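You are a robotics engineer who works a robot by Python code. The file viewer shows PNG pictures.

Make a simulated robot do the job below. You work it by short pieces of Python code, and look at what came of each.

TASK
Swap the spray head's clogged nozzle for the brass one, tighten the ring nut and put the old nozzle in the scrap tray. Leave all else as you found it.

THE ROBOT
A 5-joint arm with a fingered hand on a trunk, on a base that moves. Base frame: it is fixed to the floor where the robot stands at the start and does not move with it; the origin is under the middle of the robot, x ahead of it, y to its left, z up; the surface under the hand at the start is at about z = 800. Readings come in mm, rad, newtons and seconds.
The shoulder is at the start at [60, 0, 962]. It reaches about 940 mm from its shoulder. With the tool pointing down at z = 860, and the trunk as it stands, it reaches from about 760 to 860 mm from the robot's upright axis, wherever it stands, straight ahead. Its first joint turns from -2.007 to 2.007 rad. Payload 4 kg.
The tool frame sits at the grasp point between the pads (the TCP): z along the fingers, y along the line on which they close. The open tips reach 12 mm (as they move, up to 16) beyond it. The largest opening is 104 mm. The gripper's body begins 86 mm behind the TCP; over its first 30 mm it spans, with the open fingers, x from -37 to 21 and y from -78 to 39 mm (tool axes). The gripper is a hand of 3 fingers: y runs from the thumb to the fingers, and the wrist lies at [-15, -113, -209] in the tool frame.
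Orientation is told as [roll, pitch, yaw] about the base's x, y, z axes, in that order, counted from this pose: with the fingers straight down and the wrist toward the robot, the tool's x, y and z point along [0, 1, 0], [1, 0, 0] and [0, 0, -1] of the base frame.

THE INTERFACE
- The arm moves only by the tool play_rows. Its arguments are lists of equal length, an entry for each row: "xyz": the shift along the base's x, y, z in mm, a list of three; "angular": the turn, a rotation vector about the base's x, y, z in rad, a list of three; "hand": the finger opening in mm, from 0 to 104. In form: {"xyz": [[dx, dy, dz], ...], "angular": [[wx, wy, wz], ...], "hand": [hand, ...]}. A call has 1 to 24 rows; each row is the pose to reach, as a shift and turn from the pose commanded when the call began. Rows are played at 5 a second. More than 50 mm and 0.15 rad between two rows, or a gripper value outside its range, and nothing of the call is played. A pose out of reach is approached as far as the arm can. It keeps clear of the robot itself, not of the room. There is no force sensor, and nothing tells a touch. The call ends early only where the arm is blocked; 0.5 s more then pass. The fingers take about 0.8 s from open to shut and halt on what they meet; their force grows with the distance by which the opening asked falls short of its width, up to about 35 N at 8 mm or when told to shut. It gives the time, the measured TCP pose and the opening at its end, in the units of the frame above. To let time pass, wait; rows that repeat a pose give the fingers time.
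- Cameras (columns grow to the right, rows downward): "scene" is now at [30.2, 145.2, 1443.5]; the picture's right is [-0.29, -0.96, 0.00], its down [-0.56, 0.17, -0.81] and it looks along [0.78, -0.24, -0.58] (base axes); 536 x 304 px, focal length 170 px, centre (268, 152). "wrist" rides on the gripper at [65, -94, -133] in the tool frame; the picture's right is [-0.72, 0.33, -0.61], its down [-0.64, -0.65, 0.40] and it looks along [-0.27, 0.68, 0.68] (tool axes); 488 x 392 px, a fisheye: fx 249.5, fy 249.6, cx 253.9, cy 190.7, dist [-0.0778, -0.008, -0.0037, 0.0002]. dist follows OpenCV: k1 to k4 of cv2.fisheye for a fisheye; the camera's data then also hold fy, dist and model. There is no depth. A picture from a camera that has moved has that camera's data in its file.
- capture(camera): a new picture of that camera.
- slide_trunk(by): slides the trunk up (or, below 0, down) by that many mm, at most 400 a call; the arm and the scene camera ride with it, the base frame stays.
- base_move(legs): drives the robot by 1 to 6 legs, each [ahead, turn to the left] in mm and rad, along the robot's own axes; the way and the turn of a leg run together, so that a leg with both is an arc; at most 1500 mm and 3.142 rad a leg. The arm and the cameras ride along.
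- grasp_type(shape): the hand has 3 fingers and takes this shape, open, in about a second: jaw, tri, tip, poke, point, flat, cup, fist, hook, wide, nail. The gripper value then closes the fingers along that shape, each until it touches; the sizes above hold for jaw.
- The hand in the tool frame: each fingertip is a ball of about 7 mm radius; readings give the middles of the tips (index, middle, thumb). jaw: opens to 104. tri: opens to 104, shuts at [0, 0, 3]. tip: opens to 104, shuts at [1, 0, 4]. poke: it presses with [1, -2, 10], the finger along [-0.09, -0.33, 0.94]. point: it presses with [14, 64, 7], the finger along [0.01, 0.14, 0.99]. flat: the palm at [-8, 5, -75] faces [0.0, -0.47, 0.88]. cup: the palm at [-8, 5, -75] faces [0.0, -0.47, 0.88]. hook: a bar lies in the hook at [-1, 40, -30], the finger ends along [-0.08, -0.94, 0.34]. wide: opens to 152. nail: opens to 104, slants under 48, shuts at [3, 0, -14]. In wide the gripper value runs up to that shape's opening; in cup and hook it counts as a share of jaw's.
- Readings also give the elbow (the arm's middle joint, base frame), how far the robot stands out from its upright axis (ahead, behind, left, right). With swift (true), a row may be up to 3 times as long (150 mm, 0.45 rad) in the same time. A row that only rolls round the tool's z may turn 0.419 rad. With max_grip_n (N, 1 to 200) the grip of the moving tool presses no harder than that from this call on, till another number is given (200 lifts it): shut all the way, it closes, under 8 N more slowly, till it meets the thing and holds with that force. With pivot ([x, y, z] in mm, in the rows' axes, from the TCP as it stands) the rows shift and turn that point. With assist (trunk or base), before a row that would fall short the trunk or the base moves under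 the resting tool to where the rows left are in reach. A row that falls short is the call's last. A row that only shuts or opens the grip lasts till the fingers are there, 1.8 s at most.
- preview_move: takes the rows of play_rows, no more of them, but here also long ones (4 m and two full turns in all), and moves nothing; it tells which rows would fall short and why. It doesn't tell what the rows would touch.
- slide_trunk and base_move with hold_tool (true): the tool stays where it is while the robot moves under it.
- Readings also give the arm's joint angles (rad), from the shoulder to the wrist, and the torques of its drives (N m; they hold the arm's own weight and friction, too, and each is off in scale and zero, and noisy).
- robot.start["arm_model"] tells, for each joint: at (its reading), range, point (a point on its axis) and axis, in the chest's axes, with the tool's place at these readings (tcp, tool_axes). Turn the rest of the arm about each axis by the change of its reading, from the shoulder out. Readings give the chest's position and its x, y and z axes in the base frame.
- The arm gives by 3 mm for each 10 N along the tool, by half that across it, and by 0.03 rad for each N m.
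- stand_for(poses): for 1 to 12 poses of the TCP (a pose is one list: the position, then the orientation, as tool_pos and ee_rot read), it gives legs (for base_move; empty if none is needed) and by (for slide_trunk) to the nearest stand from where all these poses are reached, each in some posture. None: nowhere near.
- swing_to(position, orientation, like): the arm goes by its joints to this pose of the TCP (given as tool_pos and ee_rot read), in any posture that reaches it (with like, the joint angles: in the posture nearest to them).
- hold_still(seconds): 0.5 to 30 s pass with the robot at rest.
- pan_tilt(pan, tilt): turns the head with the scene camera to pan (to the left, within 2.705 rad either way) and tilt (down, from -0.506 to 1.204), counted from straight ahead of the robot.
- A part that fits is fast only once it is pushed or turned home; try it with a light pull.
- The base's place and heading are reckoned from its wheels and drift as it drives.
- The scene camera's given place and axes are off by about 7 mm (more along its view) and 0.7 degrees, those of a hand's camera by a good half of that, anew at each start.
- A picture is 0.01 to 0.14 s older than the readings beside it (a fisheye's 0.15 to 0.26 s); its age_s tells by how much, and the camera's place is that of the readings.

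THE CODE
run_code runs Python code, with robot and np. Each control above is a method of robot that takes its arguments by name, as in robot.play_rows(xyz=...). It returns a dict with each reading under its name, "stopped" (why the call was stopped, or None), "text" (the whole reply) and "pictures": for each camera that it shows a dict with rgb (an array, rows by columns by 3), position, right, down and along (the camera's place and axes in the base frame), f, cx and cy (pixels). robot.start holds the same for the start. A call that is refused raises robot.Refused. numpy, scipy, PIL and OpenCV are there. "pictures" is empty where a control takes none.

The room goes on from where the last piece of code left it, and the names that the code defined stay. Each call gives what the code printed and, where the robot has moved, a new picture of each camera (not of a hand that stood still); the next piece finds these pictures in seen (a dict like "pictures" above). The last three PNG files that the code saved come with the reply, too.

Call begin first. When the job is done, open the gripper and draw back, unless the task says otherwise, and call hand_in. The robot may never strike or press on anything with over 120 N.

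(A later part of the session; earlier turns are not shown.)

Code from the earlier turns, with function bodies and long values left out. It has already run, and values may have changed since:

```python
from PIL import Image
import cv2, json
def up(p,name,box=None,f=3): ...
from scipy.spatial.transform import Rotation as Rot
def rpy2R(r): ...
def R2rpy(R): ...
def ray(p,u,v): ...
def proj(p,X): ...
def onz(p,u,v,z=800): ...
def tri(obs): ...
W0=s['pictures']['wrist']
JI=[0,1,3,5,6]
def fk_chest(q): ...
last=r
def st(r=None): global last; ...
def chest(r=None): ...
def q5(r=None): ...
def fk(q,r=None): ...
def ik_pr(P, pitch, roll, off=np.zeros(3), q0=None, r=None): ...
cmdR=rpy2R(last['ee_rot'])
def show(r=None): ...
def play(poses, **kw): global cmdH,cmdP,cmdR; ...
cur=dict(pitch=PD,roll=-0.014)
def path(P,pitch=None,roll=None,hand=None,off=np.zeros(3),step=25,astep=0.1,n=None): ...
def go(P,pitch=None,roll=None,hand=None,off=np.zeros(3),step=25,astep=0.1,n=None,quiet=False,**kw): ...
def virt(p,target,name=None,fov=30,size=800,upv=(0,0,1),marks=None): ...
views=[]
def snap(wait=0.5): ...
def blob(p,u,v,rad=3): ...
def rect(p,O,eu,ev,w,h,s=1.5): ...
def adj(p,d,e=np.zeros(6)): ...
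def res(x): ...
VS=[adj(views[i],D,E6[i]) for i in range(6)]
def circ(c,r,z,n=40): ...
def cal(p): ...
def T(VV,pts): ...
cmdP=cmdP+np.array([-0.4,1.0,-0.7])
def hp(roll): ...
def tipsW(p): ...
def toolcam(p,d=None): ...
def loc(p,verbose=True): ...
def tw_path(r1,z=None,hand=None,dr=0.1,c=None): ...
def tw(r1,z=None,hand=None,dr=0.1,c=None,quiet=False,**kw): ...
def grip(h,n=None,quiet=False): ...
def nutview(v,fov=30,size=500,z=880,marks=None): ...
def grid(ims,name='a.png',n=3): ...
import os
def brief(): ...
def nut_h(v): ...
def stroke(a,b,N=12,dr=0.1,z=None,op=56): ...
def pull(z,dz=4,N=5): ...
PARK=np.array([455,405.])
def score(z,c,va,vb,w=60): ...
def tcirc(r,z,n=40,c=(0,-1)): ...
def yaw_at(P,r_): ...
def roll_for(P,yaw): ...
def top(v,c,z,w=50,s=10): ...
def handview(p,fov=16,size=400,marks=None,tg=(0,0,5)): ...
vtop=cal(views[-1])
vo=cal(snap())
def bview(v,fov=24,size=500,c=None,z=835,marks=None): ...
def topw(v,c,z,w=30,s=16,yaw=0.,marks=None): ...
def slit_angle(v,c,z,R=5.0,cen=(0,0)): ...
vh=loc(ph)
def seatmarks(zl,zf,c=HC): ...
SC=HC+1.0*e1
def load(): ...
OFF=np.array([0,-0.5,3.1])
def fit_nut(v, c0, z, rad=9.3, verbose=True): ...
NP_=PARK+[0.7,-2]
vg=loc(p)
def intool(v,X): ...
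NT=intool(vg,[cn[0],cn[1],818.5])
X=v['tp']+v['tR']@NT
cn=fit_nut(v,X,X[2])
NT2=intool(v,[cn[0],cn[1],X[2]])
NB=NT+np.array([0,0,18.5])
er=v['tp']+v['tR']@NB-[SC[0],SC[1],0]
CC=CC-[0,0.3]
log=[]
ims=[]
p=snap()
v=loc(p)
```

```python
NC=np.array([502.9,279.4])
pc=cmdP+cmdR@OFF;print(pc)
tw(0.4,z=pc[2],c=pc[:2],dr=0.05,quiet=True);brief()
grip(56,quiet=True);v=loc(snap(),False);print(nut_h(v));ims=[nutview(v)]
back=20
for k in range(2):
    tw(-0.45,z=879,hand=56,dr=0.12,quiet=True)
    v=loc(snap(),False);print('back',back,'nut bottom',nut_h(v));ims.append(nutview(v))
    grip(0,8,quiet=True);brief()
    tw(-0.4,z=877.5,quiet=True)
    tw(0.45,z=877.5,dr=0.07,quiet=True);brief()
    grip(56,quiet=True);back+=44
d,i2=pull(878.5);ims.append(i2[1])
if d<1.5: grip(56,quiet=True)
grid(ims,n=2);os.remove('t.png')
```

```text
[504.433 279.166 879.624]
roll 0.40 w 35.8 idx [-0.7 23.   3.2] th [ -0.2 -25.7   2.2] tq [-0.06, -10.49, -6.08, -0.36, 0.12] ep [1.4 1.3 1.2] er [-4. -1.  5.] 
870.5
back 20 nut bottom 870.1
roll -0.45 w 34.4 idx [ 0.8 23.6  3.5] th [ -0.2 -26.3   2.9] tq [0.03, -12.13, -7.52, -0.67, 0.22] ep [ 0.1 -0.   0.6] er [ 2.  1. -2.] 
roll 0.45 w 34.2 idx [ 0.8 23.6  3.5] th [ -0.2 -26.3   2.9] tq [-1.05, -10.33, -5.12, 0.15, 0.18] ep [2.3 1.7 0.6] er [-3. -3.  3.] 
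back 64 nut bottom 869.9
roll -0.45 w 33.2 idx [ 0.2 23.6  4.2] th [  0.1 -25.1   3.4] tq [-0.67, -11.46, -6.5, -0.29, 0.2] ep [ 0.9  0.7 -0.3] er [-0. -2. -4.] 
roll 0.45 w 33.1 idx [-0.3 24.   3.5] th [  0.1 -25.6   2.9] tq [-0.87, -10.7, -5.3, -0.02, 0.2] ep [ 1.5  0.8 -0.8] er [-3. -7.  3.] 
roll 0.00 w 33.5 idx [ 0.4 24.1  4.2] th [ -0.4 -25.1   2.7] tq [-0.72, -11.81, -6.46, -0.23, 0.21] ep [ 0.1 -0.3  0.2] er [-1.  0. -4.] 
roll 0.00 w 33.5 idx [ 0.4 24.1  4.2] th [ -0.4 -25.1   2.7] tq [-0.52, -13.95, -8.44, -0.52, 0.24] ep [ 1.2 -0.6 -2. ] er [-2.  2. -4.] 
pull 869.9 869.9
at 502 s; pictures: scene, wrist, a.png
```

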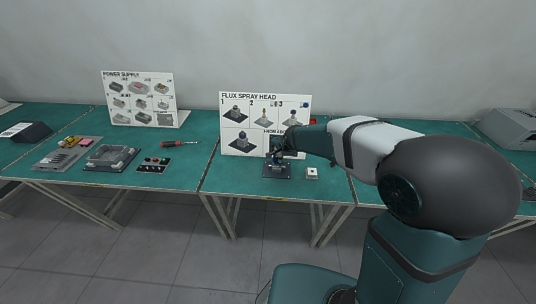

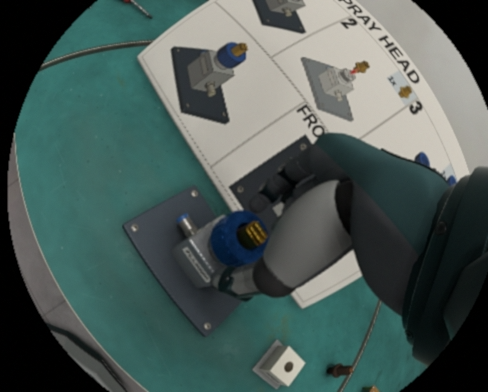

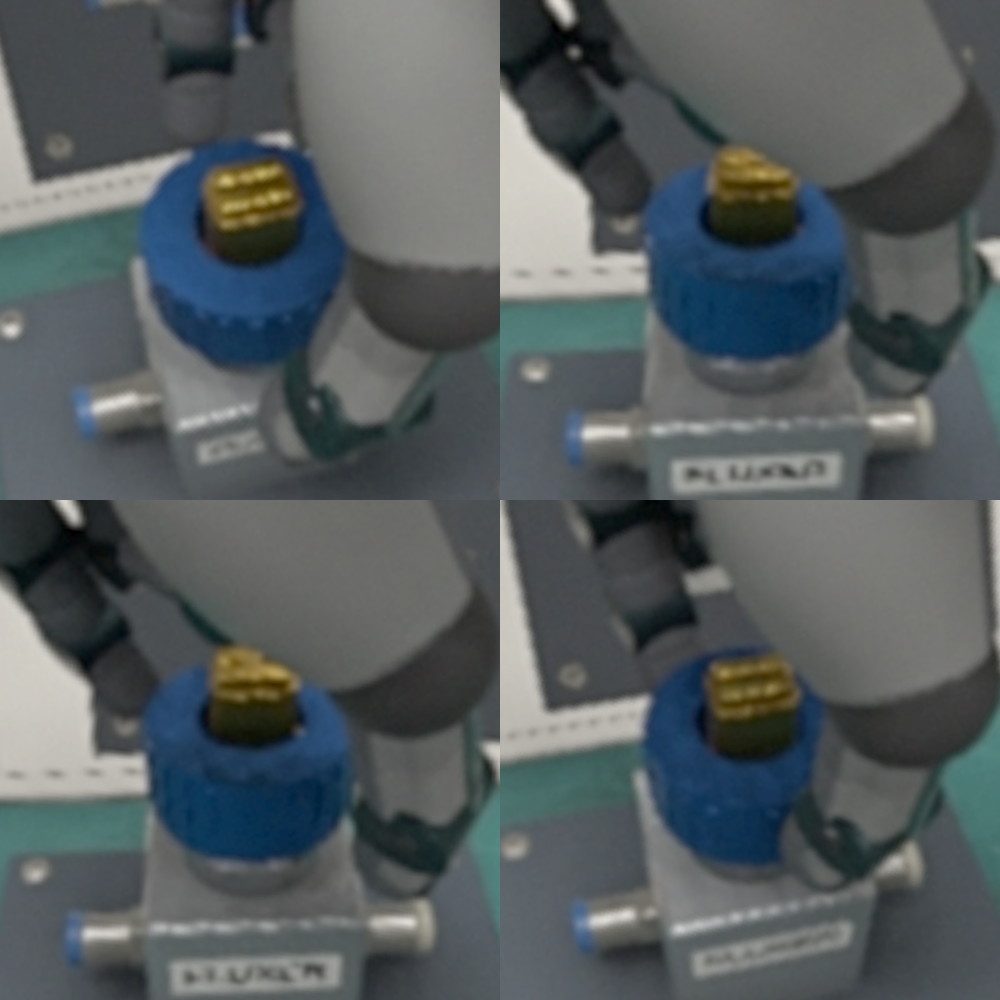

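```python
def cw(N=10,z=878,dr=0.1,a=-0.7,b=0.7):
    global back
    tw(a,z=z,hand=56,dr=0.12,quiet=True)
    v=loc(snap(),False);h=nut_h(v);print('back',back,'nut bottom',h)
    grip(0,N,quiet=True)
    tw(b,z=z-0.2,dr=dr,quiet=True);brief()
    t=np.array(last['fingertips']);defl=t[0,0]-t[2,0]
    grip(56,quiet=True);back+=66
    return v,h,defl
ims=[];z=878.5
for k in range(8):
    v,h,df=cw(z=z);z=min(z,h+9.3)
    if k%2: ims.append(nutview(v))
    if abs(df)>4: print('deflection',df);break
grid(ims,n=2);os.remove('t.png')
```

```text
back 108 nut bottom 869.3
roll 0.70 w 34.2 idx [ 0.2 24.   4. ] th [ -0.7 -24.9   3. ] tq [-1.01, -10.29, -6.71, -0.66, 0.24] ep [ 1.6  0.3 -0.3] er [-1. -7.  4.] 
back 174 nut bottom 868.5
roll 0.70 w 30.9 idx [-0.2 24.1  4.6] th [  1.5 -24.5   3. ] tq [-0.2, -10.28, -6.7, -0.47, 0.19] ep [ 0.2  0.  -0.5] er [-2. -4. -0.] 
back 240 nut bottom 868.3
roll 0.70 w 32.3 idx [ 0.4 24.   3.9] th [  0.8 -24.7   3.3] tq [-0.71, -11.05, -6.66, -0.86, 0.29] ep [ 1.4  0.1 -1.7] er [-0. -3.  1.] 
back 306 nut bottom 868.4
roll 0.70 w 32.3 idx [ 0.9 24.4  4.7] th [  1.1 -24.7   2. ] tq [-1.42, -10.72, -5.08, -0.21, 0.25] ep [ 1.1  0.3 -0.9] er [-2.  2.  0.] 
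back 372 nut bottom 867.9
roll 0.70 w 32.2 idx [ 1.7 24.   4.2] th [  0.6 -23.9   3.6] tq [-0.81, -9.84, -5.75, -0.16, 0.14] ep [ 1.8  0.1 -0.5] er [-4. -2. -0.] 
back 438 nut bottom 867.6
roll 0.70 w 33.5 idx [-0.3 24.2  3.7] th [  0.2 -23.5   2.5] tq [-0.21, -11.14, -6.65, -0.67, 0.23] ep [ 0.6  0.7 -0.3] er [-1. -4.  1.] 
back 504 nut bottom 867.7
roll 0.70 w 32.2 idx [-0.4 23.6  3.7] th [  0.7 -25.8   1.9] tq [-0.52, -10.1, -5.32, -0.23, 0.26] ep [0.5 0.3 0.8] er [ 2. -2. -3.] 
back 570 nut bottom 867.4
roll 0.70 w 32.6 idx [ 0.4 24.   4.4] th [ -0.1 -24.4   3.6] tq [0.07, -10.47, -5.75, -0.19, 0.18] ep [ 2.5  0.6 -0.3] er [-3. -6.  3.]
at 577 s; pictures: scene, wrist, a.png
```

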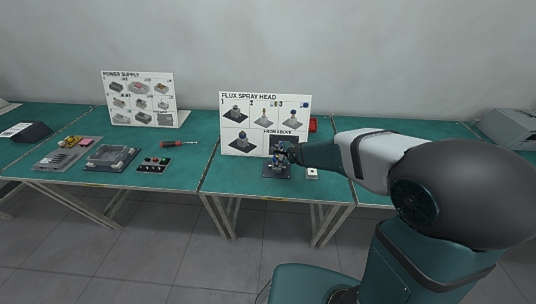

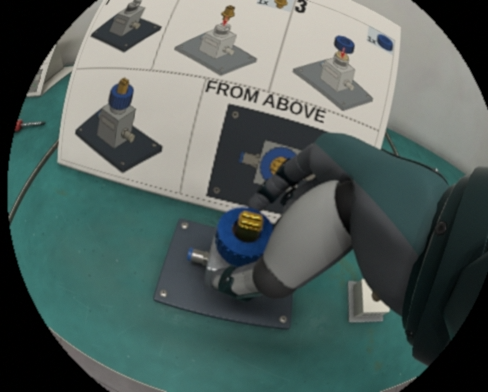

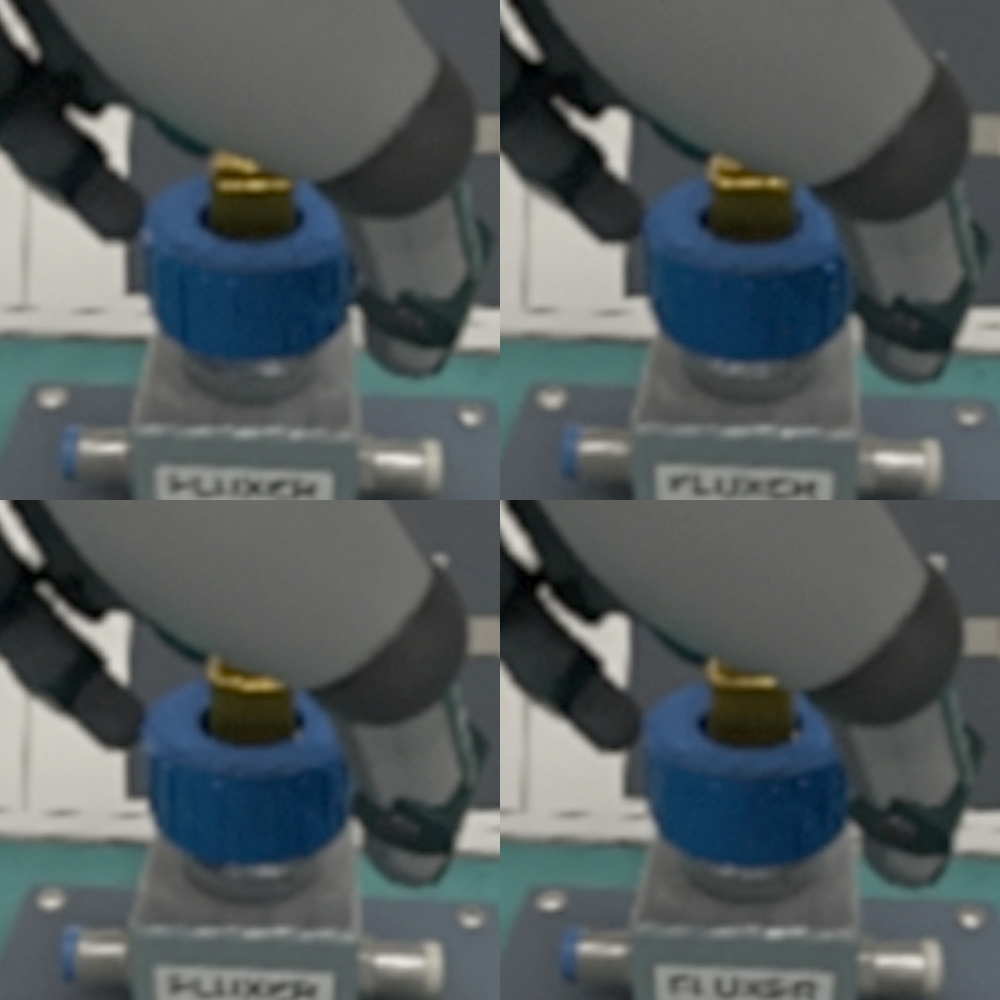

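```python
ims=[]
for k in range(7):
    v,h,df=cw(z=z);z=min(z,h+9.3)
    if k%2==0: ims.append(nutview(v))
    if abs(df)>3.5: print('deflection',df);break
grid(ims,n=2);os.remove('t.png')
```

```text
back 636 nut bottom 867.2
roll 0.70 w 31.2 idx [ 0.5 23.7  4.1] th [  0.3 -25.5   3. ] tq [-0.65, -10.34, -5.49, -0.26, 0.23] ep [ 0.6 -0.6  1.4] er [-1.  1.  1.] 
back 702 nut bottom 866.8
roll 0.70 w 33.0 idx [-0.1 22.5  4.8] th [  0.9 -25.8   2.3] tq [-1.8, -10.55, -5.62, -0.4, 0.29] ep [ 1.8  0.  -0.2] er [ 1. -1. -5.] 
back 768 nut bottom 866.3
roll 0.70 w 33.2 idx [ 0.3 24.3  4.1] th [  1.5 -25.    3.4] tq [-0.99, -11.43, -5.91, -0.24, 0.2] ep [ 1.2  0.  -1.6] er [-1. -5.  2.] 
back 834 nut bottom 866.2
roll 0.70 w 31.7 idx [ 0.7 22.8  3.9] th [  0.7 -25.4   3.5] tq [-0.84, -11.37, -6.07, -0.52, 0.26] ep [1.8 0.  0.5] er [-0. -1.  0.] 
back 900 nut bottom 865.8
roll 0.70 w 31.0 idx [ 0.1 24.3  5. ] th [  0.7 -24.9   2.7] tq [-1.0, -10.52, -4.77, 0.07, 0.19] ep [-0.3  1.5  0.4] er [-1. -2. -0.] 
back 966 nut bottom 865.7
roll 0.70 w 33.6 idx [ 0.  24.2  3.8] th [ -0.5 -24.6   1.6] tq [-0.06, -11.12, -5.49, -0.32, 0.19] ep [ 1.8  0.9 -1.1] er [-1. -4. -0.] 
back 1032 nut bottom 865.3
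roll 0.70 w 34.2 idx [-0.1 24.6  4.1] th [  1.3 -24.7   3.1] tq [-1.57, -10.86, -5.82, -0.4, 0.22] ep [ 0.4  0.6 -1.6] er [-3. -2. -1.]
at 645 s; pictures: scene, wrist, a.png
```

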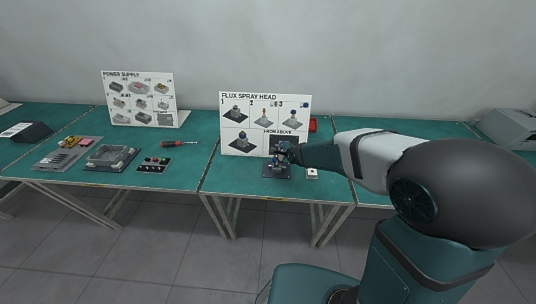

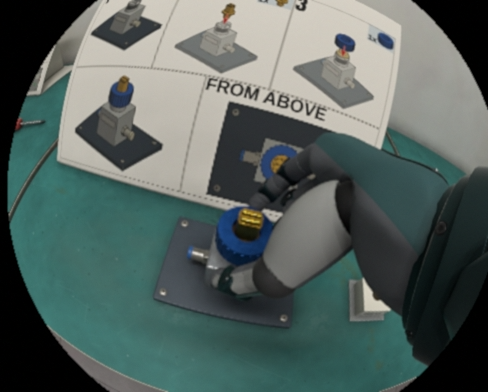

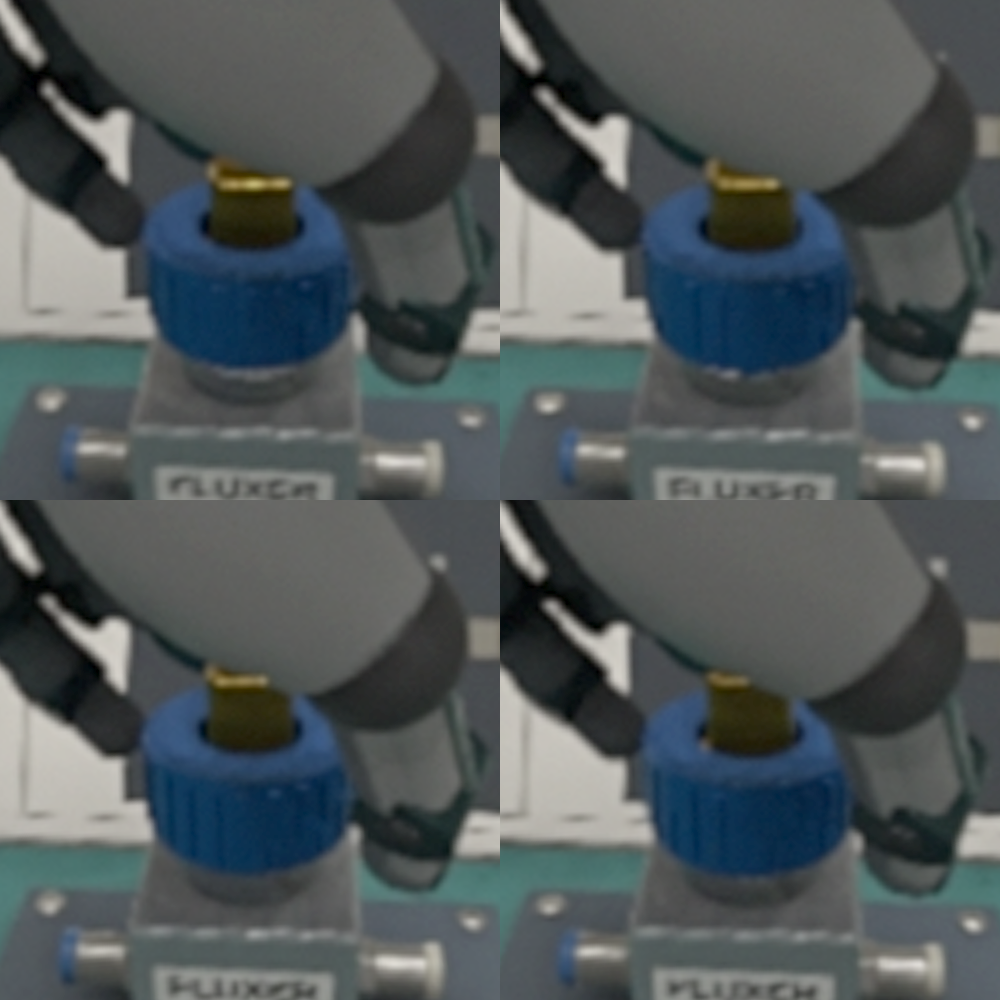

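```python
def cwm(N=12,z=874.5,a=-0.7,b=0.7,step=0.2,lim=5,rel=True):
    global back
    tw(a,z=z,hand=56,dr=0.12,quiet=True)
    v=loc(snap(),False);h=nut_h(v);print('back',back,'nut bottom',h)
    grip(0,N,quiet=True);brief();hit=False
    for r_ in np.arange(a+step,b+1e-6,step):
        tw(r_,z=z,dr=0.07,quiet=True);brief();back+=int(round(step*47))
        t=np.array(last['fingertips']);defl=t[0,0]-t[2,0]
        if abs(defl)>lim: hit=True;break
    if rel: grip(56,quiet=True)
    return hit
for k in range(3):
    if cwm(): print('resists');break
```

```text
back 1098 nut bottom 865.0
roll -0.70 w 34.3 idx [-0.2 23.2  4.2] th [ -0.5 -25.1   3. ] tq [-0.67, -10.95, -5.81, -0.38, 0.22] ep [-0.4 -0.1  0. ] er [-1. -2.  1.] 
roll -0.50 w 33.5 idx [-0.2 23.2  4.2] th [ -0.6 -25.1   3.8] tq [0.29, -12.26, -6.74, -0.41, 0.19] ep [-0.8  0.5  0.2] er [-0. -6.  1.] 
roll -0.30 w 33.0 idx [-0.2 23.2  4.2] th [ -0.6 -25.1   3.8] tq [1.18, -11.42, -6.67, -0.14, 0.19] ep [ 0.3 -0.3 -1.2] er [-2. -1. -1.] 
roll -0.10 w 34.0 idx [-0.2 23.2  4.2] th [ -0.1 -24.9   3.6] tq [0.16, -12.23, -5.92, -0.1, 0.22] ep [ 0.2 -0.8  0. ] er [-3. -1. -2.] 
roll 0.10 w 34.6 idx [-1.2 24.1  4.2] th [ -0.4 -24.    1.8] tq [0.81, -11.1, -6.13, 0.09, 0.17] ep [ 1.5 -0.9 -0.3] er [-2. -2.  2.] 
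roll 0.30 w 34.6 idx [-1.2 24.1  4.2] th [ -0.4 -24.    1.8] tq [-0.21, -11.78, -5.84, -0.17, 0.22] ep [ 1.5 -0.7 -0.3] er [-2. -3.  2.] 
roll 0.50 w 34.9 idx [ 1.2 24.2  4.7] th [ -0.9 -23.8   2.1] tq [0.56, -11.36, -5.42, -0.07, 0.22] ep [ 0.5 -0.8 -0.5] er [-1. -1. -0.] 
roll 0.70 w 34.9 idx [ 1.2 24.2  4.7] th [ -3.  -23.9   1.6] tq [-0.76, -10.95, -5.34, -0.34, 0.25] ep [ 0.2 -0.1 -0.2] er [-5. -3.  6.] 
back 1161 nut bottom 864.9
roll -0.70 w 32.0 idx [-1.4 21.5  4.1] th [ -0.4 -26.    2.7] tq [-0.37, -11.25, -6.53, -0.62, 0.21] ep [ 0.6  0.  -1.1] er [-1. -2.  2.] 
roll -0.50 w 30.8 idx [-0.5 20.8  4.4] th [ -2.9 -26.    2.9] tq [-0.81, -12.13, -6.99, -0.57, 0.36] ep [-0.4  1.2 -0. ] er [ 0. -2.  2.] 
roll -0.30 w 30.1 idx [ 0.2 21.8  4.2] th [ -2.9 -26.    2.9] tq [-0.23, -11.76, -7.17, -0.4, 0.45] ep [-0.6  2.2 -0.8] er [-3. -2.  5.] 
roll -0.10 w 31.1 idx [ 0.2 21.8  4.2] th [  2.4 -24.6   3.4] tq [3.69, -11.37, -6.94, -0.13, 0.14] ep [-1.5  4.3  0.4] er [-2. -5. 12.] 
roll 0.10 w 31.1 idx [ 1.3 22.1  3.8] th [ -0.9 -24.3   3.4] tq [5.52, -11.04, -6.03, 0.1, 0.11] ep [-1.2  5.1  0.5] er [ 2. -5. 10.] 
roll 0.30 w 30.9 idx [ 1.  21.7  4.9] th [  3.9 -22.5   1.8] tq [7.99, -10.36, -2.7, 1.25, -0.13] ep [-0.7  6.9  0.6] er [-2. -4. 15.] 
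roll 0.50 w 29.9 idx [ 2.1 21.3  3.9] th [  1.1 -21.4   3.7] tq [9.82, -10.26, -2.24, 1.66, -0.19] ep [-0.1  9.1 -1.3] er [ 6. -5. 12.] 
roll 0.70 w 30.8 idx [ 1.2 22.2  3.6] th [  2.1 -22.6   3.2] tq [5.99, -9.65, -1.75, 1.26, -0.07] ep [ 0.2  4.5 -1.1] er [ 3. -6. 10.] 
back 1224 nut bottom 864.8
roll -0.70 w 34.0 idx [ 1.1 23.8  3.7] th [  1.7 -24.6   2.7] tq [-0.14, -11.33, -6.73, -0.87, 0.24] ep [-0.7 -0.5  1.1] er [-2. -3.  2.] 
roll -0.50 w 33.9 idx [ 1.1 23.8  3.7] th [ -1.9 -25.1   3.4] tq [1.15, -11.03, -7.19, -0.56, 0.22] ep [-0.7  0.6 -0.5] er [2. 1. 1.] 
roll -0.30 w 33.1 idx [ 0.3 22.5  4. ] th [ -0.1 -24.6   2.6] tq [0.44, -11.09, -7.08, -0.52, 0.31] ep [-0.1  0.  -1.4] er [-2.  1.  3.] 
roll -0.10 w 33.6 idx [ 0.3 22.5  4. ] th [  3.3 -23.6   2.1] tq [3.57, -11.65, -6.37, -0.27, 0.13] ep [-2.4  3.  -0.2] er [-4. -3.  9.] 
roll 0.10 w 33.3 idx [ 1.1 22.4  3.3] th [  1.5 -23.5   1.3] tq [6.34, -10.89, -6.31, -0.12, 0.05] ep [-0.4  3.1  0.2] er [-5. -6. 12.] 
roll 0.30 w 34.0 idx [ 1.1 22.4  3.3] th [  0.  -23.7   1.8] tq [4.87, -10.22, -5.41, 0.3, 0.17] ep [-1.1  4.5 -0.3] er [ 2. -7.  8.] 
roll 0.50 w 33.4 idx [-0.6 22.   3.9] th [  6.2 -23.1   2.2] tq [4.91, -10.91, -4.71, 0.47, 0.03] ep [ 2.5  3.1 -1.4] er [-3. -5.  7.] 
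resists
at 686 s; pictures: scene, wrist
```

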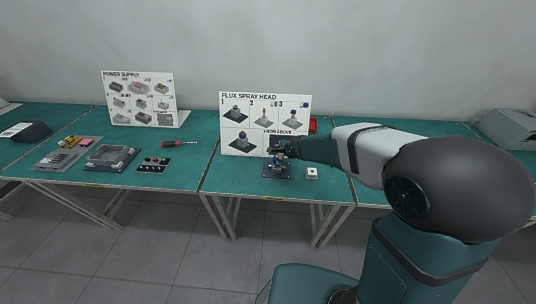

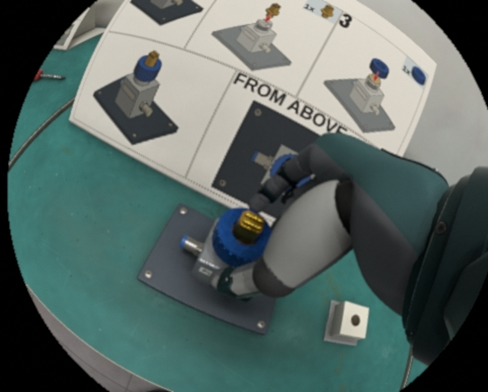

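```python
def unwrap(v,a0=None,span=70,z0=866,z1=884):
    a0=np.radians(-172) if a0 is None else a0
    A=a0+np.radians(np.arange(-span,span,0.125));Z=np.arange(z1,z0,-0.125)
    AA,ZZ=np.meshgrid(A,Z);X=np.stack([SC[0]+19.7*np.cos(AA),SC[1]+19.7*np.sin(AA),ZZ],-1)
    uv=proj(v,X.reshape(-1,3)).reshape(*AA.shape,2).astype(np.float32)
    im=cv2.remap(np.ascontiguousarray(v['rgb']).astype(np.float32),uv[...,0],uv[...,1],cv2.INTER_CUBIC)
    g=im[...,1]+im[...,2];g=g-cv2.GaussianBlur(g,(0,0),30)
    return g
def ribs(vs,name='a.png'):
    out=[]
    for v in vs:
        g=unwrap(v);pr=g[40:-25].mean(0)
        out+= [np.clip(128+g*7,0,255),np.tile(np.clip(128+pr*12,0,255),(30,1)),np.full((6,g.shape[1]),255)]
        seg=pr[160:900]*np.hanning(740);t=np.arange(160,900)*0.125
        print([(n,round(float(abs(np.sum(seg*np.exp(-1j*np.radians(t)*n)))/185),2),round(float(np.degrees(np.angle(np.sum(seg*np.exp(-1j*np.radians(t)*n))))/n),1)) for n in (20,24,28,30,32,36)])
    Image.fromarray(np.vstack(out).astype(np.uint8)).save(name)
tw(-0.7,z=874.5,hand=56,dr=0.12,quiet=True);snap()
sv7=[loc(p,False) for p in views if abs(p['q'][4]+0.7)<0.02][-5:]
print([nut_h(v) for v in sv7])
ribs(sv7)
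```

```text
[np.float64(865.3), np.float64(865.0), np.float64(864.9), np.float64(864.8), np.float64(864.7)]
[(20, 1.75, 0.8), (24, 2.31, 7.3), (28, 2.0, -1.4), (30, 1.43, -4.8), (32, 0.86, 3.3), (36, 0.26, 2.6)]
[(20, 0.89, 1.6), (24, 1.4, -6.3), (28, 0.71, -0.4), (30, 0.37, -2.6), (32, 0.4, 5.4), (36, 0.36, -4.4)]
[(20, 0.56, -7.8), (24, 0.86, 2.1), (28, 0.63, -6.0), (30, 0.08, 4.0), (32, 0.34, 4.1), (36, 0.5, -1.3)]
[(20, 0.6, 8.7), (24, 0.95, 0.5), (28, 1.05, 4.8), (30, 0.63, 0.4), (32, 0.33, -2.8), (36, 0.49, 2.1)]
[(20, 0.07, 1.3), (24, 0.45, -7.1), (28, 0.41, -4.3), (30, 0.49, 2.8), (32, 0.57, -1.5), (36, 0.51, 1.6)]
at 689 s; pictures: scene, wrist, a.png
```

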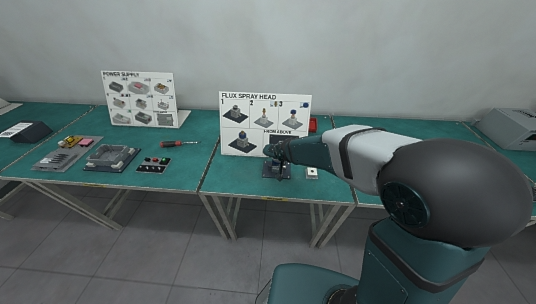

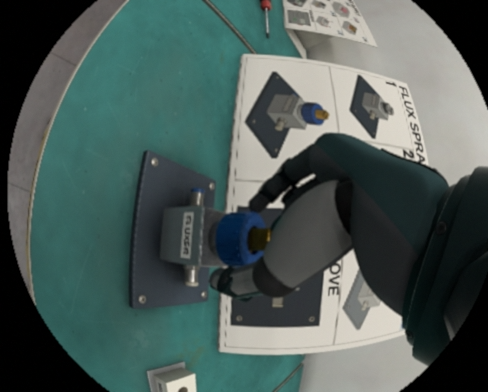

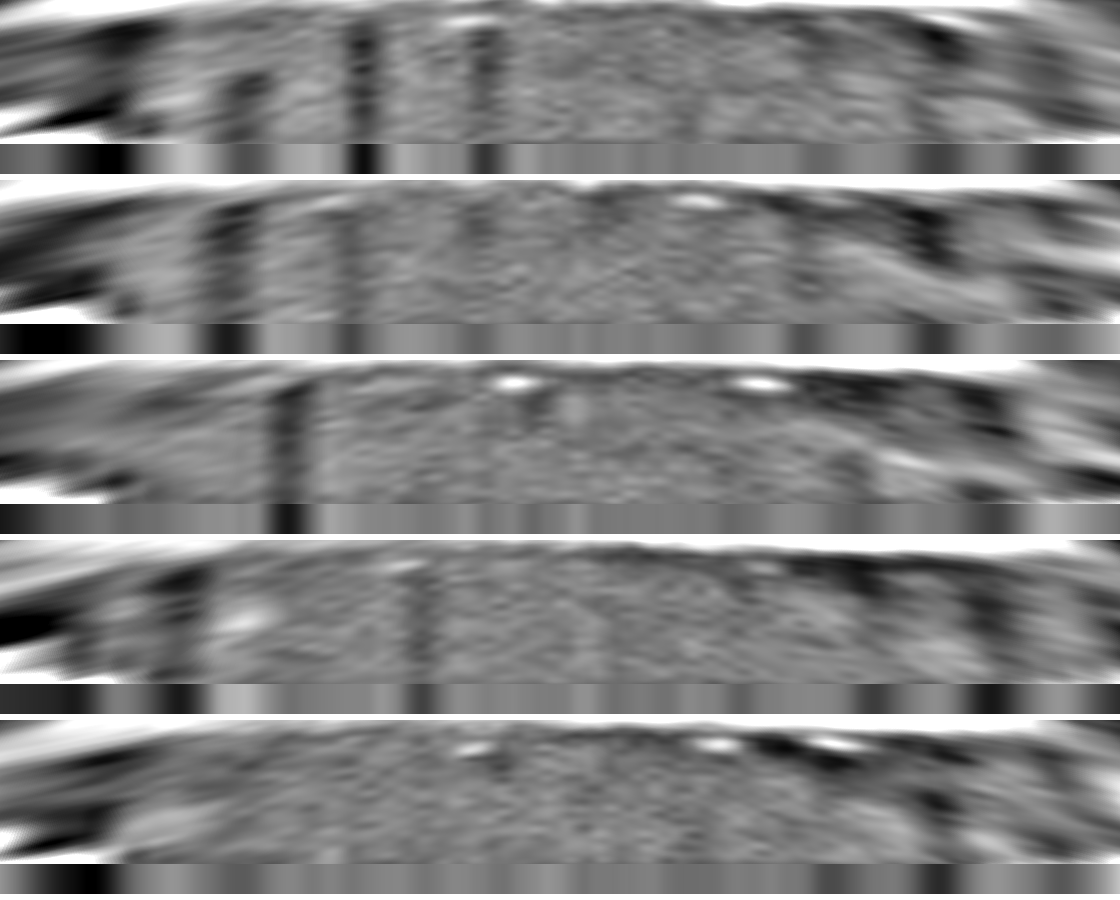

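```python
tw(0,z=874.5,quiet=True)
go([NC[0],NC[1],915],off=OFF,step=10,quiet=True)
st(robot.grasp_type(shape='tri'));cmdH=104
grip(56,quiet=True)
NC=np.array([503.1,279.2])
go([NC[0],NC[1],875],off=OFF,step=8,quiet=True);brief()
def ringview(v,z=883.3,span=75,a0=np.radians(185)):
    A=a0+np.radians(np.arange(-span,span,0.125));S_=np.arange(-4,10,0.125)
    AA,SS=np.meshgrid(A,S_);RR=19.7+np.minimum(SS,0);ZZ=z-np.maximum(SS,0)
    X=np.stack([SC[0]+RR*np.cos(AA),SC[1]+RR*np.sin(AA),ZZ],-1)
    uv=proj(v,X.reshape(-1,3)).reshape(*AA.shape,2).astype(np.float32)
    im=cv2.remap(np.ascontiguousarray(v['rgb']).astype(np.float32),uv[...,0],uv[...,1],cv2.INTER_CUBIC)
    g=im[...,1]+im[...,2];g=g-cv2.GaussianBlur(g,(0,0),sigmaX=50,sigmaY=0.1)
    o=np.clip(128+g*7,0,255).astype(np.uint8);o[-6:]=255;o[-14:,::120]=0
    return o
def brief3():
    r=last;t=np.array(r['fingertips'])
    print('roll %.2f'%cur['roll'],'w',r['width'],'tips',t.tolist(),'tq',[r['joint torques'][j] for j in JI],'ep',np.round(np.array(r['tool_pos'])-cmdP,1),'er',np.round(1000*Rot.from_matrix(rpy2R(r['ee_rot'])@cmdR.T).as_rotvec()),r['stopped'] or '')
rv=[ringview(loc(snap(),False))]
tw(-0.2,z=875,quiet=True)
grip(0,25,quiet=True);brief3();rv.append(ringview(loc(snap(),False)))
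for r_ in (-0.1,0,0.1,0.2):
    tw(r_,z=875,dr=0.05,quiet=True);brief3();v=loc(snap(),False);rv.append(ringview(v))
    if abs(last['joint torques'][0])>12: break
b=nutview(v)
grip(56,quiet=True);tw(0,z=875,quiet=True);rv.append(ringview(loc(snap(),False)))
Image.fromarray(np.vstack(rv)).save('a.png');Image.fromarray(b).save('b.png');os.remove('t.png')
```

```text
roll 0.00 w 55.5 idx [ 8.4 34.6  3.8] th [ -0.5 -35.9   3.7] tq [-0.07, -11.69, -7.3, -0.84, 0.16] ep [ 0.2  0.8 -0.8] er [-3. -1.  2.] 
roll -0.20 w 32.7 tips [[9.0, 22.6, 4.1], [-9.8, 23.3, 3.5], [0.0, -24.2, 3.3]] tq [-0.66, -12.48, -7.27, -0.84, 0.22] ep [ 0.4 -0.9  0. ] er [ 2.  0. -1.] 
roll -0.10 w 27.4 tips [[10.1, 19.5, 3.5], [-8.7, 22.5, 4.4], [-2.9, -24.0, 3.9]] tq [-0.67, -11.46, -6.79, -0.25, 0.32] ep [-0.8  1.  -0.4] er [-4. -1.  4.] 
roll 0.00 w 27.3 tips [[9.5, 20.5, 4.2], [-8.7, 22.5, 4.4], [-4.9, -25.4, 3.0]] tq [-1.07, -11.66, -7.45, -0.81, 0.63] ep [ 0.1  1.9 -0.9] er [-1. -6. 12.] 
roll 0.10 w 27.0 tips [[8.6, 17.1, 3.1], [-9.8, 21.7, 3.0], [12.4, -17.2, 0.5]] tq [5.53, -11.91, -5.61, 0.47, 0.09] ep [-0.1  4.6 -0.5] er [-1. -8. 14.] 
roll 0.20 w 25.4 tips [[9.5, 17.5, 4.2], [-9.1, 21.9, 2.8], [11.1, -18.4, 2.1]] tq [10.4, -12.39, -5.19, 0.25, -0.16] ep [-0.2  4.8  0. ] er [ 2. -6.  9.]
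at 708 s; pictures: scene, wrist, a.png, b.png
```

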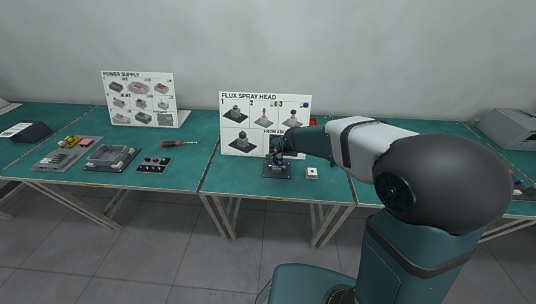

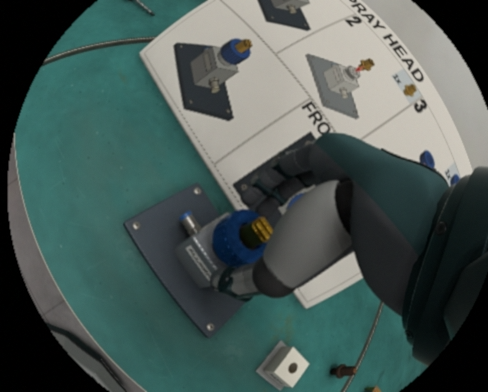

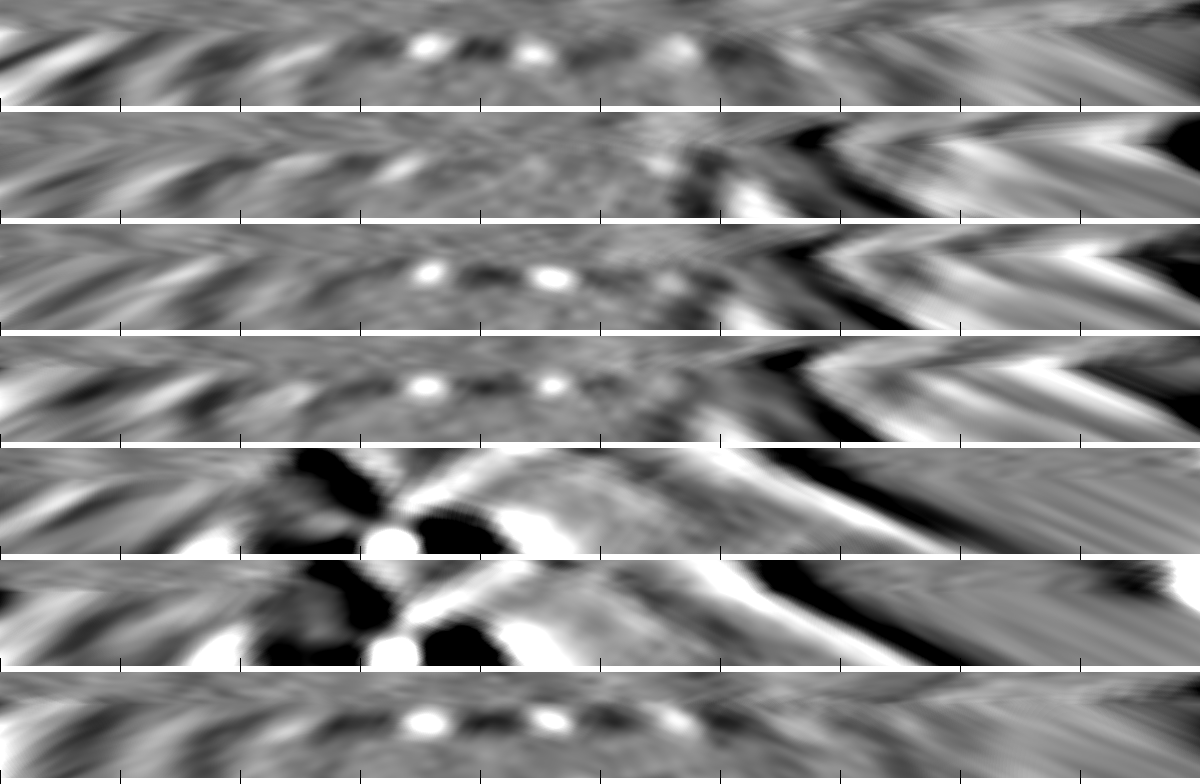

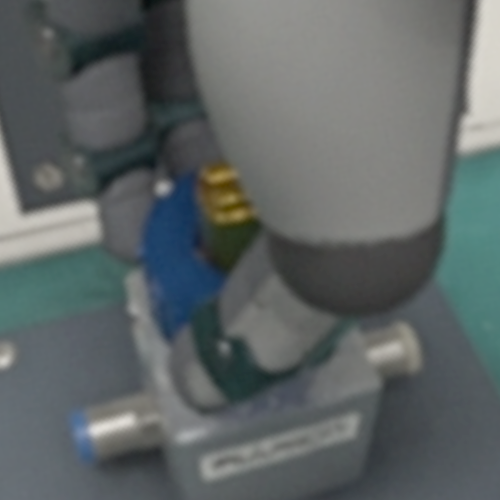

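```python
orig=[p for p in views if abs(p['q'][4])<0.02 and abs(p['tp'][2]-878)<2 and abs(p['tp'][0]-503)<4][0]
rv=[ringview(loc(orig,False)),ringview(loc(views[-1],False))]
tw(-0.12,z=875,quiet=True)
grip(0,35,quiet=True);brief3();rv.append(ringview(loc(snap(),False)))
for r_ in (-0.05,0.01,0.06,0.1):
    tw(r_,z=875,dr=0.04,quiet=True);brief3();v=loc(snap(),False);rv.append(ringview(v))
    if abs(last['joint torques'][0])>5 or last['fingertips'][2][0]>3: break
grip(56,quiet=True);tw(0,z=875,quiet=True);v=loc(snap(),False);rv.append(ringview(v))
print(nut_h(loc(orig,False)),nut_h(v))
Image.fromarray(np.vstack(rv)).save('a.png');grid([nutview(loc(orig,False)),nutview(v)],'b.png',2);os.remove('t.png')
```

```text
roll -0.12 w 30.3 tips [[9.4, 20.1, 3.6], [-8.9, 22.6, 4.2], [0.0, -23.4, 3.1]] tq [-1.91, -12.43, -7.99, -0.68, 0.38] ep [ 0.6  0.2 -0.1] er [-0. -0. -1.] 
roll -0.05 w 26.3 tips [[9.4, 20.1, 3.6], [-10.1, 22.8, 4.1], [-2.0, -23.8, 2.9]] tq [1.47, -12.79, -9.32, -1.34, 0.3] ep [0.  0.7 0. ] er [-1. -2.  3.] 
roll 0.01 w 26.4 tips [[9.0, 21.1, 2.8], [-10.1, 22.8, 4.1], [-2.7, -23.3, 1.8]] tq [0.75, -13.6, -8.94, -1.34, 0.55] ep [-1.6  1.7  0.2] er [-1. -3. 11.] 
865.6 865.4
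at 717 s; pictures: scene, wrist, a.png, b.png
```

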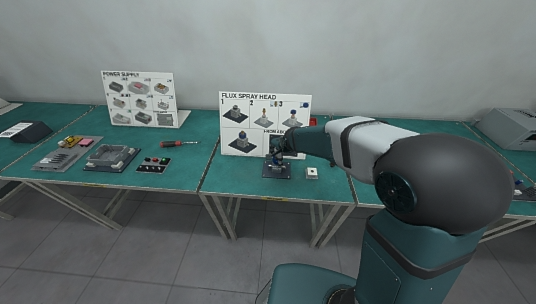

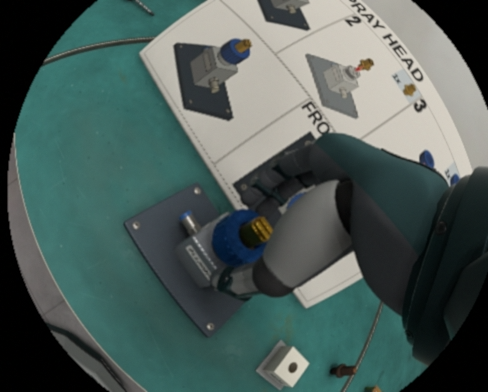

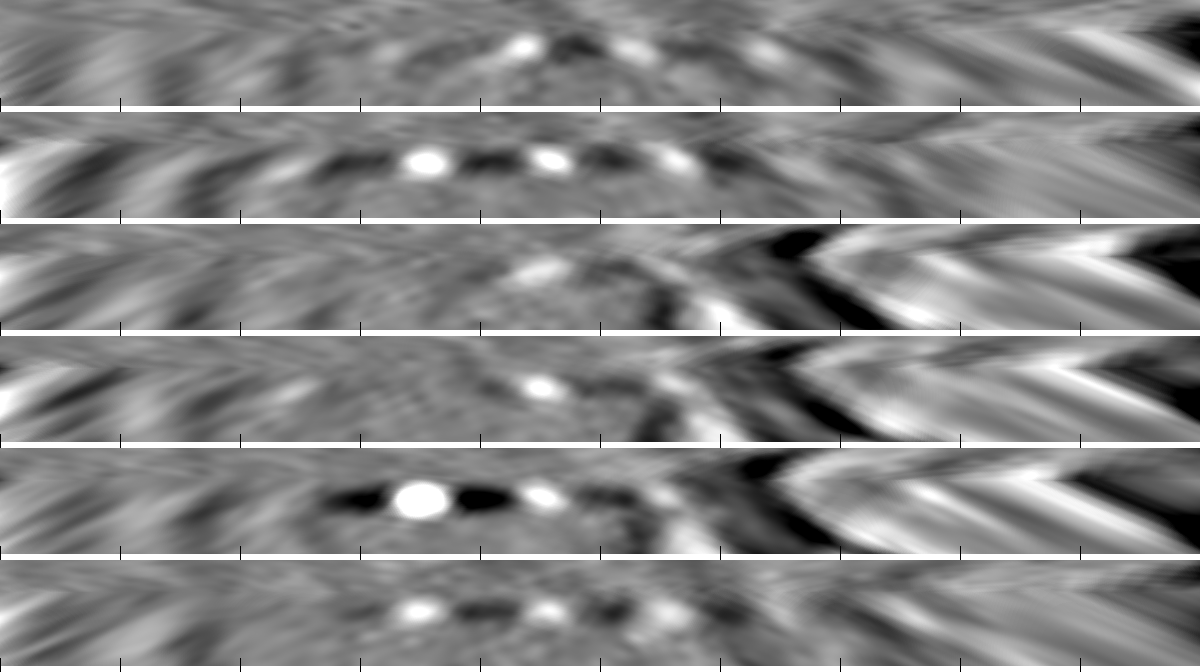

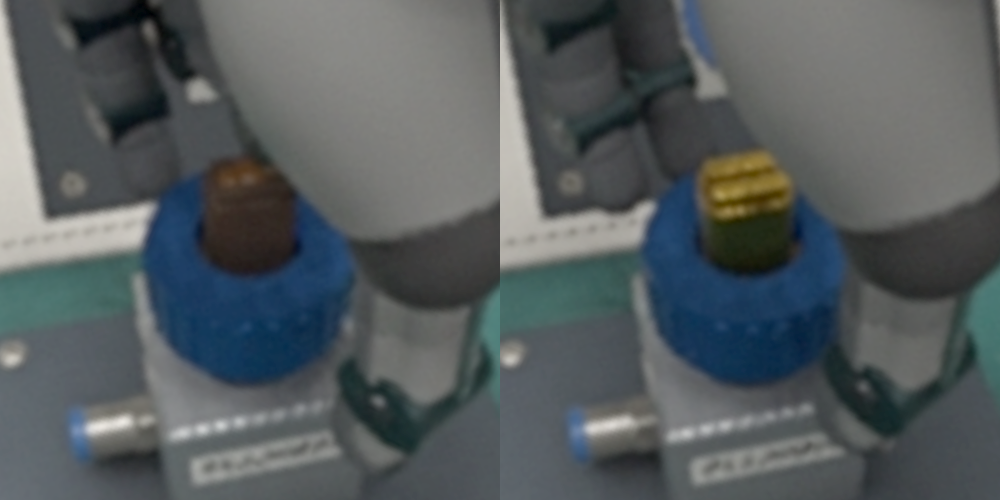

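```python
go([NC[0],NC[1],930],off=OFF,step=10,quiet=True)
go([490,200,935],off=OFF,step=20,quiet=True);vfin=loc(snap())
st(robot.grasp_type(shape='tip'));cmdH=104
grip(40,quiet=True)
go([520,40,935],off=OFF,step=25,quiet=True)
go([640,0,960],off=OFF,step=25,quiet=True);t1=cal(snap())
go([720,-10,930],off=OFF,step=25,quiet=True);t2=cal(snap())
go([600,10,880],off=OFF,step=25,quiet=True);t3=cal(snap())
VT=[virt(t,[880,170,815],None,50,500) for t in (t1,t2,t3,vo,vtop,cal(W0|{}))]
grid([v['rgb'] for v in VT])
```

```text
loc n 4 e [-0.457  0.313  0.683] tool [491.876 200.863 938.588] vs cmd [1.416 0.666 0.488] pinch [491.419 200.667 935.488]
at 731 s; pictures: scene, wrist, a.png
```

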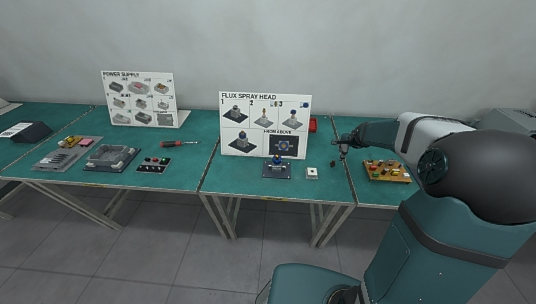

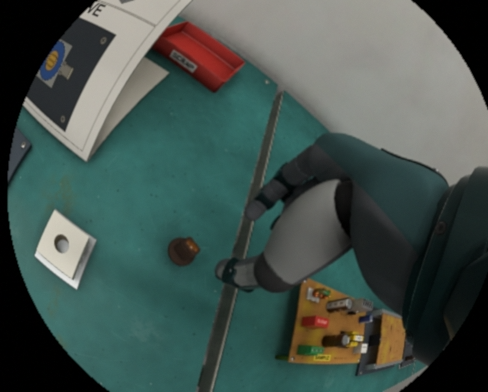

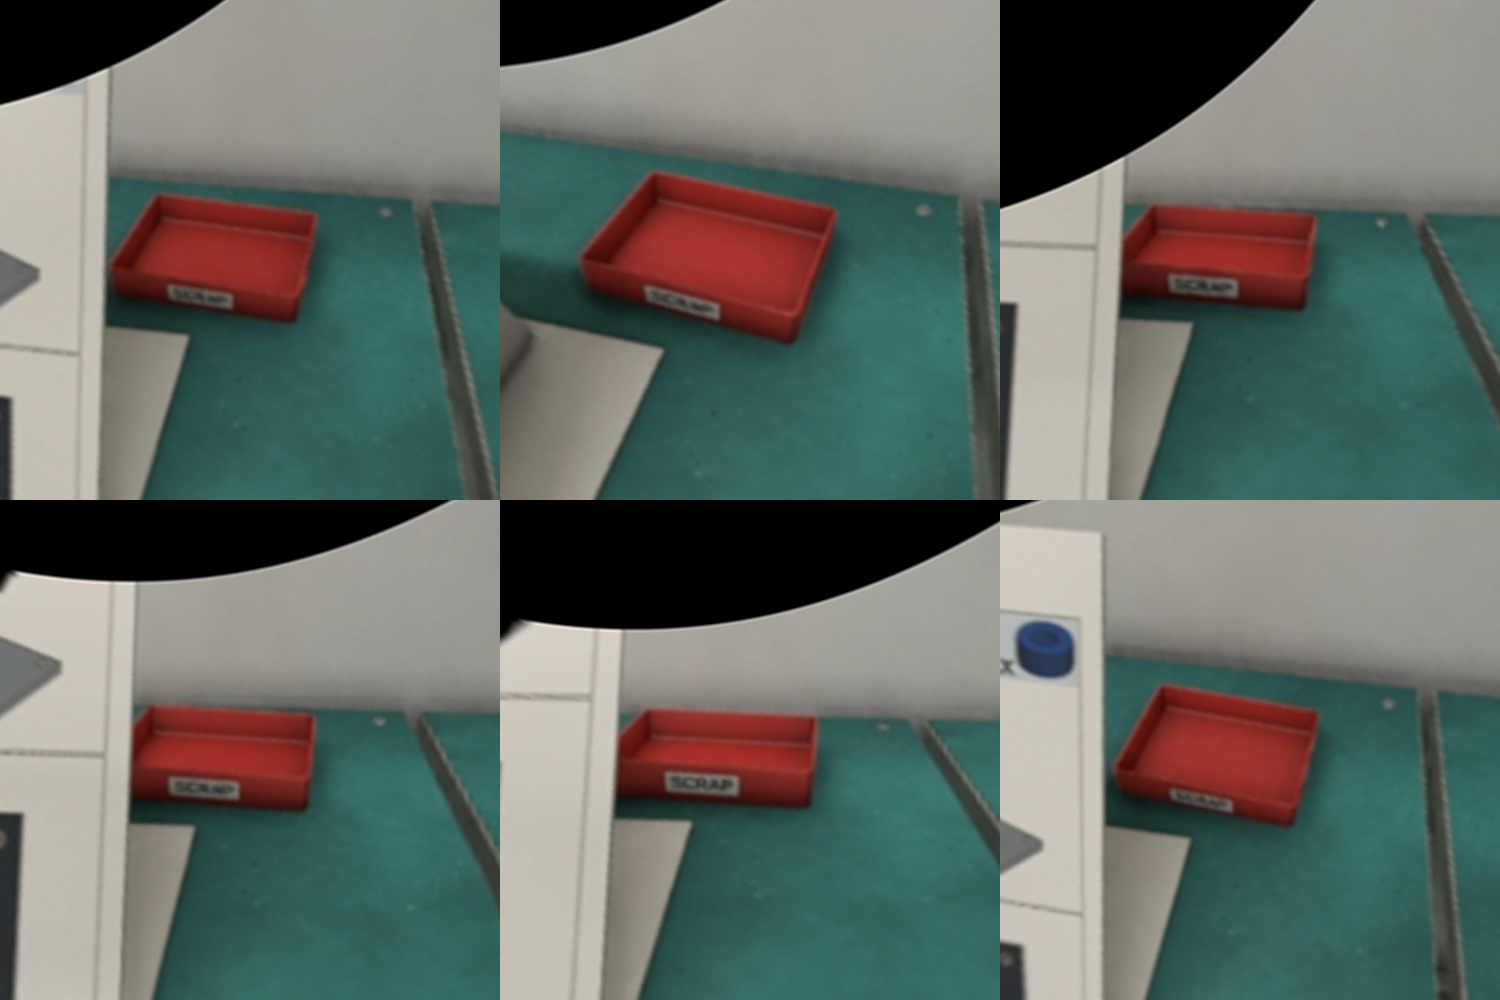

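```python
TBL=T(VT,{0:(158,196),1:(653,173),2:(1155,207),3:(152,707),4:(648,710),5:(1163,686)})
TBR=T(VT,{0:(318,214),1:(836,209),2:(1317,216),3:(316,716),4:(818,717),5:(1319,711)})
TFR=T(VT,{0:(299,297),1:(797,312),2:(1306,277),3:(307,777),4:(811,771),5:(1296,806)})
TFL=T(VT,{0:(110,266),1:(581,258),5:(1115,764)})
FLAP=T(VT,{0:(189,336),1:(664,350),2:(1192,323),3:(195,827),4:(692,822),5:(1190,838)})
TC=(TBL+TBR+TFR+TFL)/4;print('tray centre',TC)
print('board BR',tri([(t3,88,160),(vo,96,221),(vtop,88,200)]))
print('board TR',tri([(cal(W0|{}),148,16),(vh,315,15),(VS[2],1336-976,42),(VS[5],1385-976,524-392)]))
print('table back',onz(VT[1],960-500,195,800),onz(VT[1],0,133,800))
po=cal(views[-1])
print('old',tri([(t3,192,246),(vo,226,252)]))
grid([virt(t3,[590,30,825],None,20,500)['rgb'],topw(t3,[590,30],838,40,12.5),topw(t3,[590,30],817.3,40,12.5)])
```

```text
[917.669 268.916 827.253] 1.4
[932.626 124.122 827.158] 1.8
[827.327 116.477 827.167] 2.9
[824.17 269.22 818.18] 1.5
[789.273 187.58  801.225] 1.6
tray centre [875.448 194.684 824.939]
board BR (array([601.104, 155.455, 804.83 ]), [array([-1.3,  1.1]), array([-0.2, -0.9]), array([ 1.1, -0.8])])
board TR (array([ 748.437,  181.973, 1062.887]), [array([-0.6, -0.4]), array([0.7, 0.2]), array([-0.1, -0.8]), array([-0.4,  0.7])])
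table back [1028.257   44.89   800.   ] [951.098 467.263 800.   ]
old (array([616.115,  16.42 , 784.322]), [array([-0.8,  0.5]), array([ 0.5, -0.8])])
at 731 s; pictures: a.png
```

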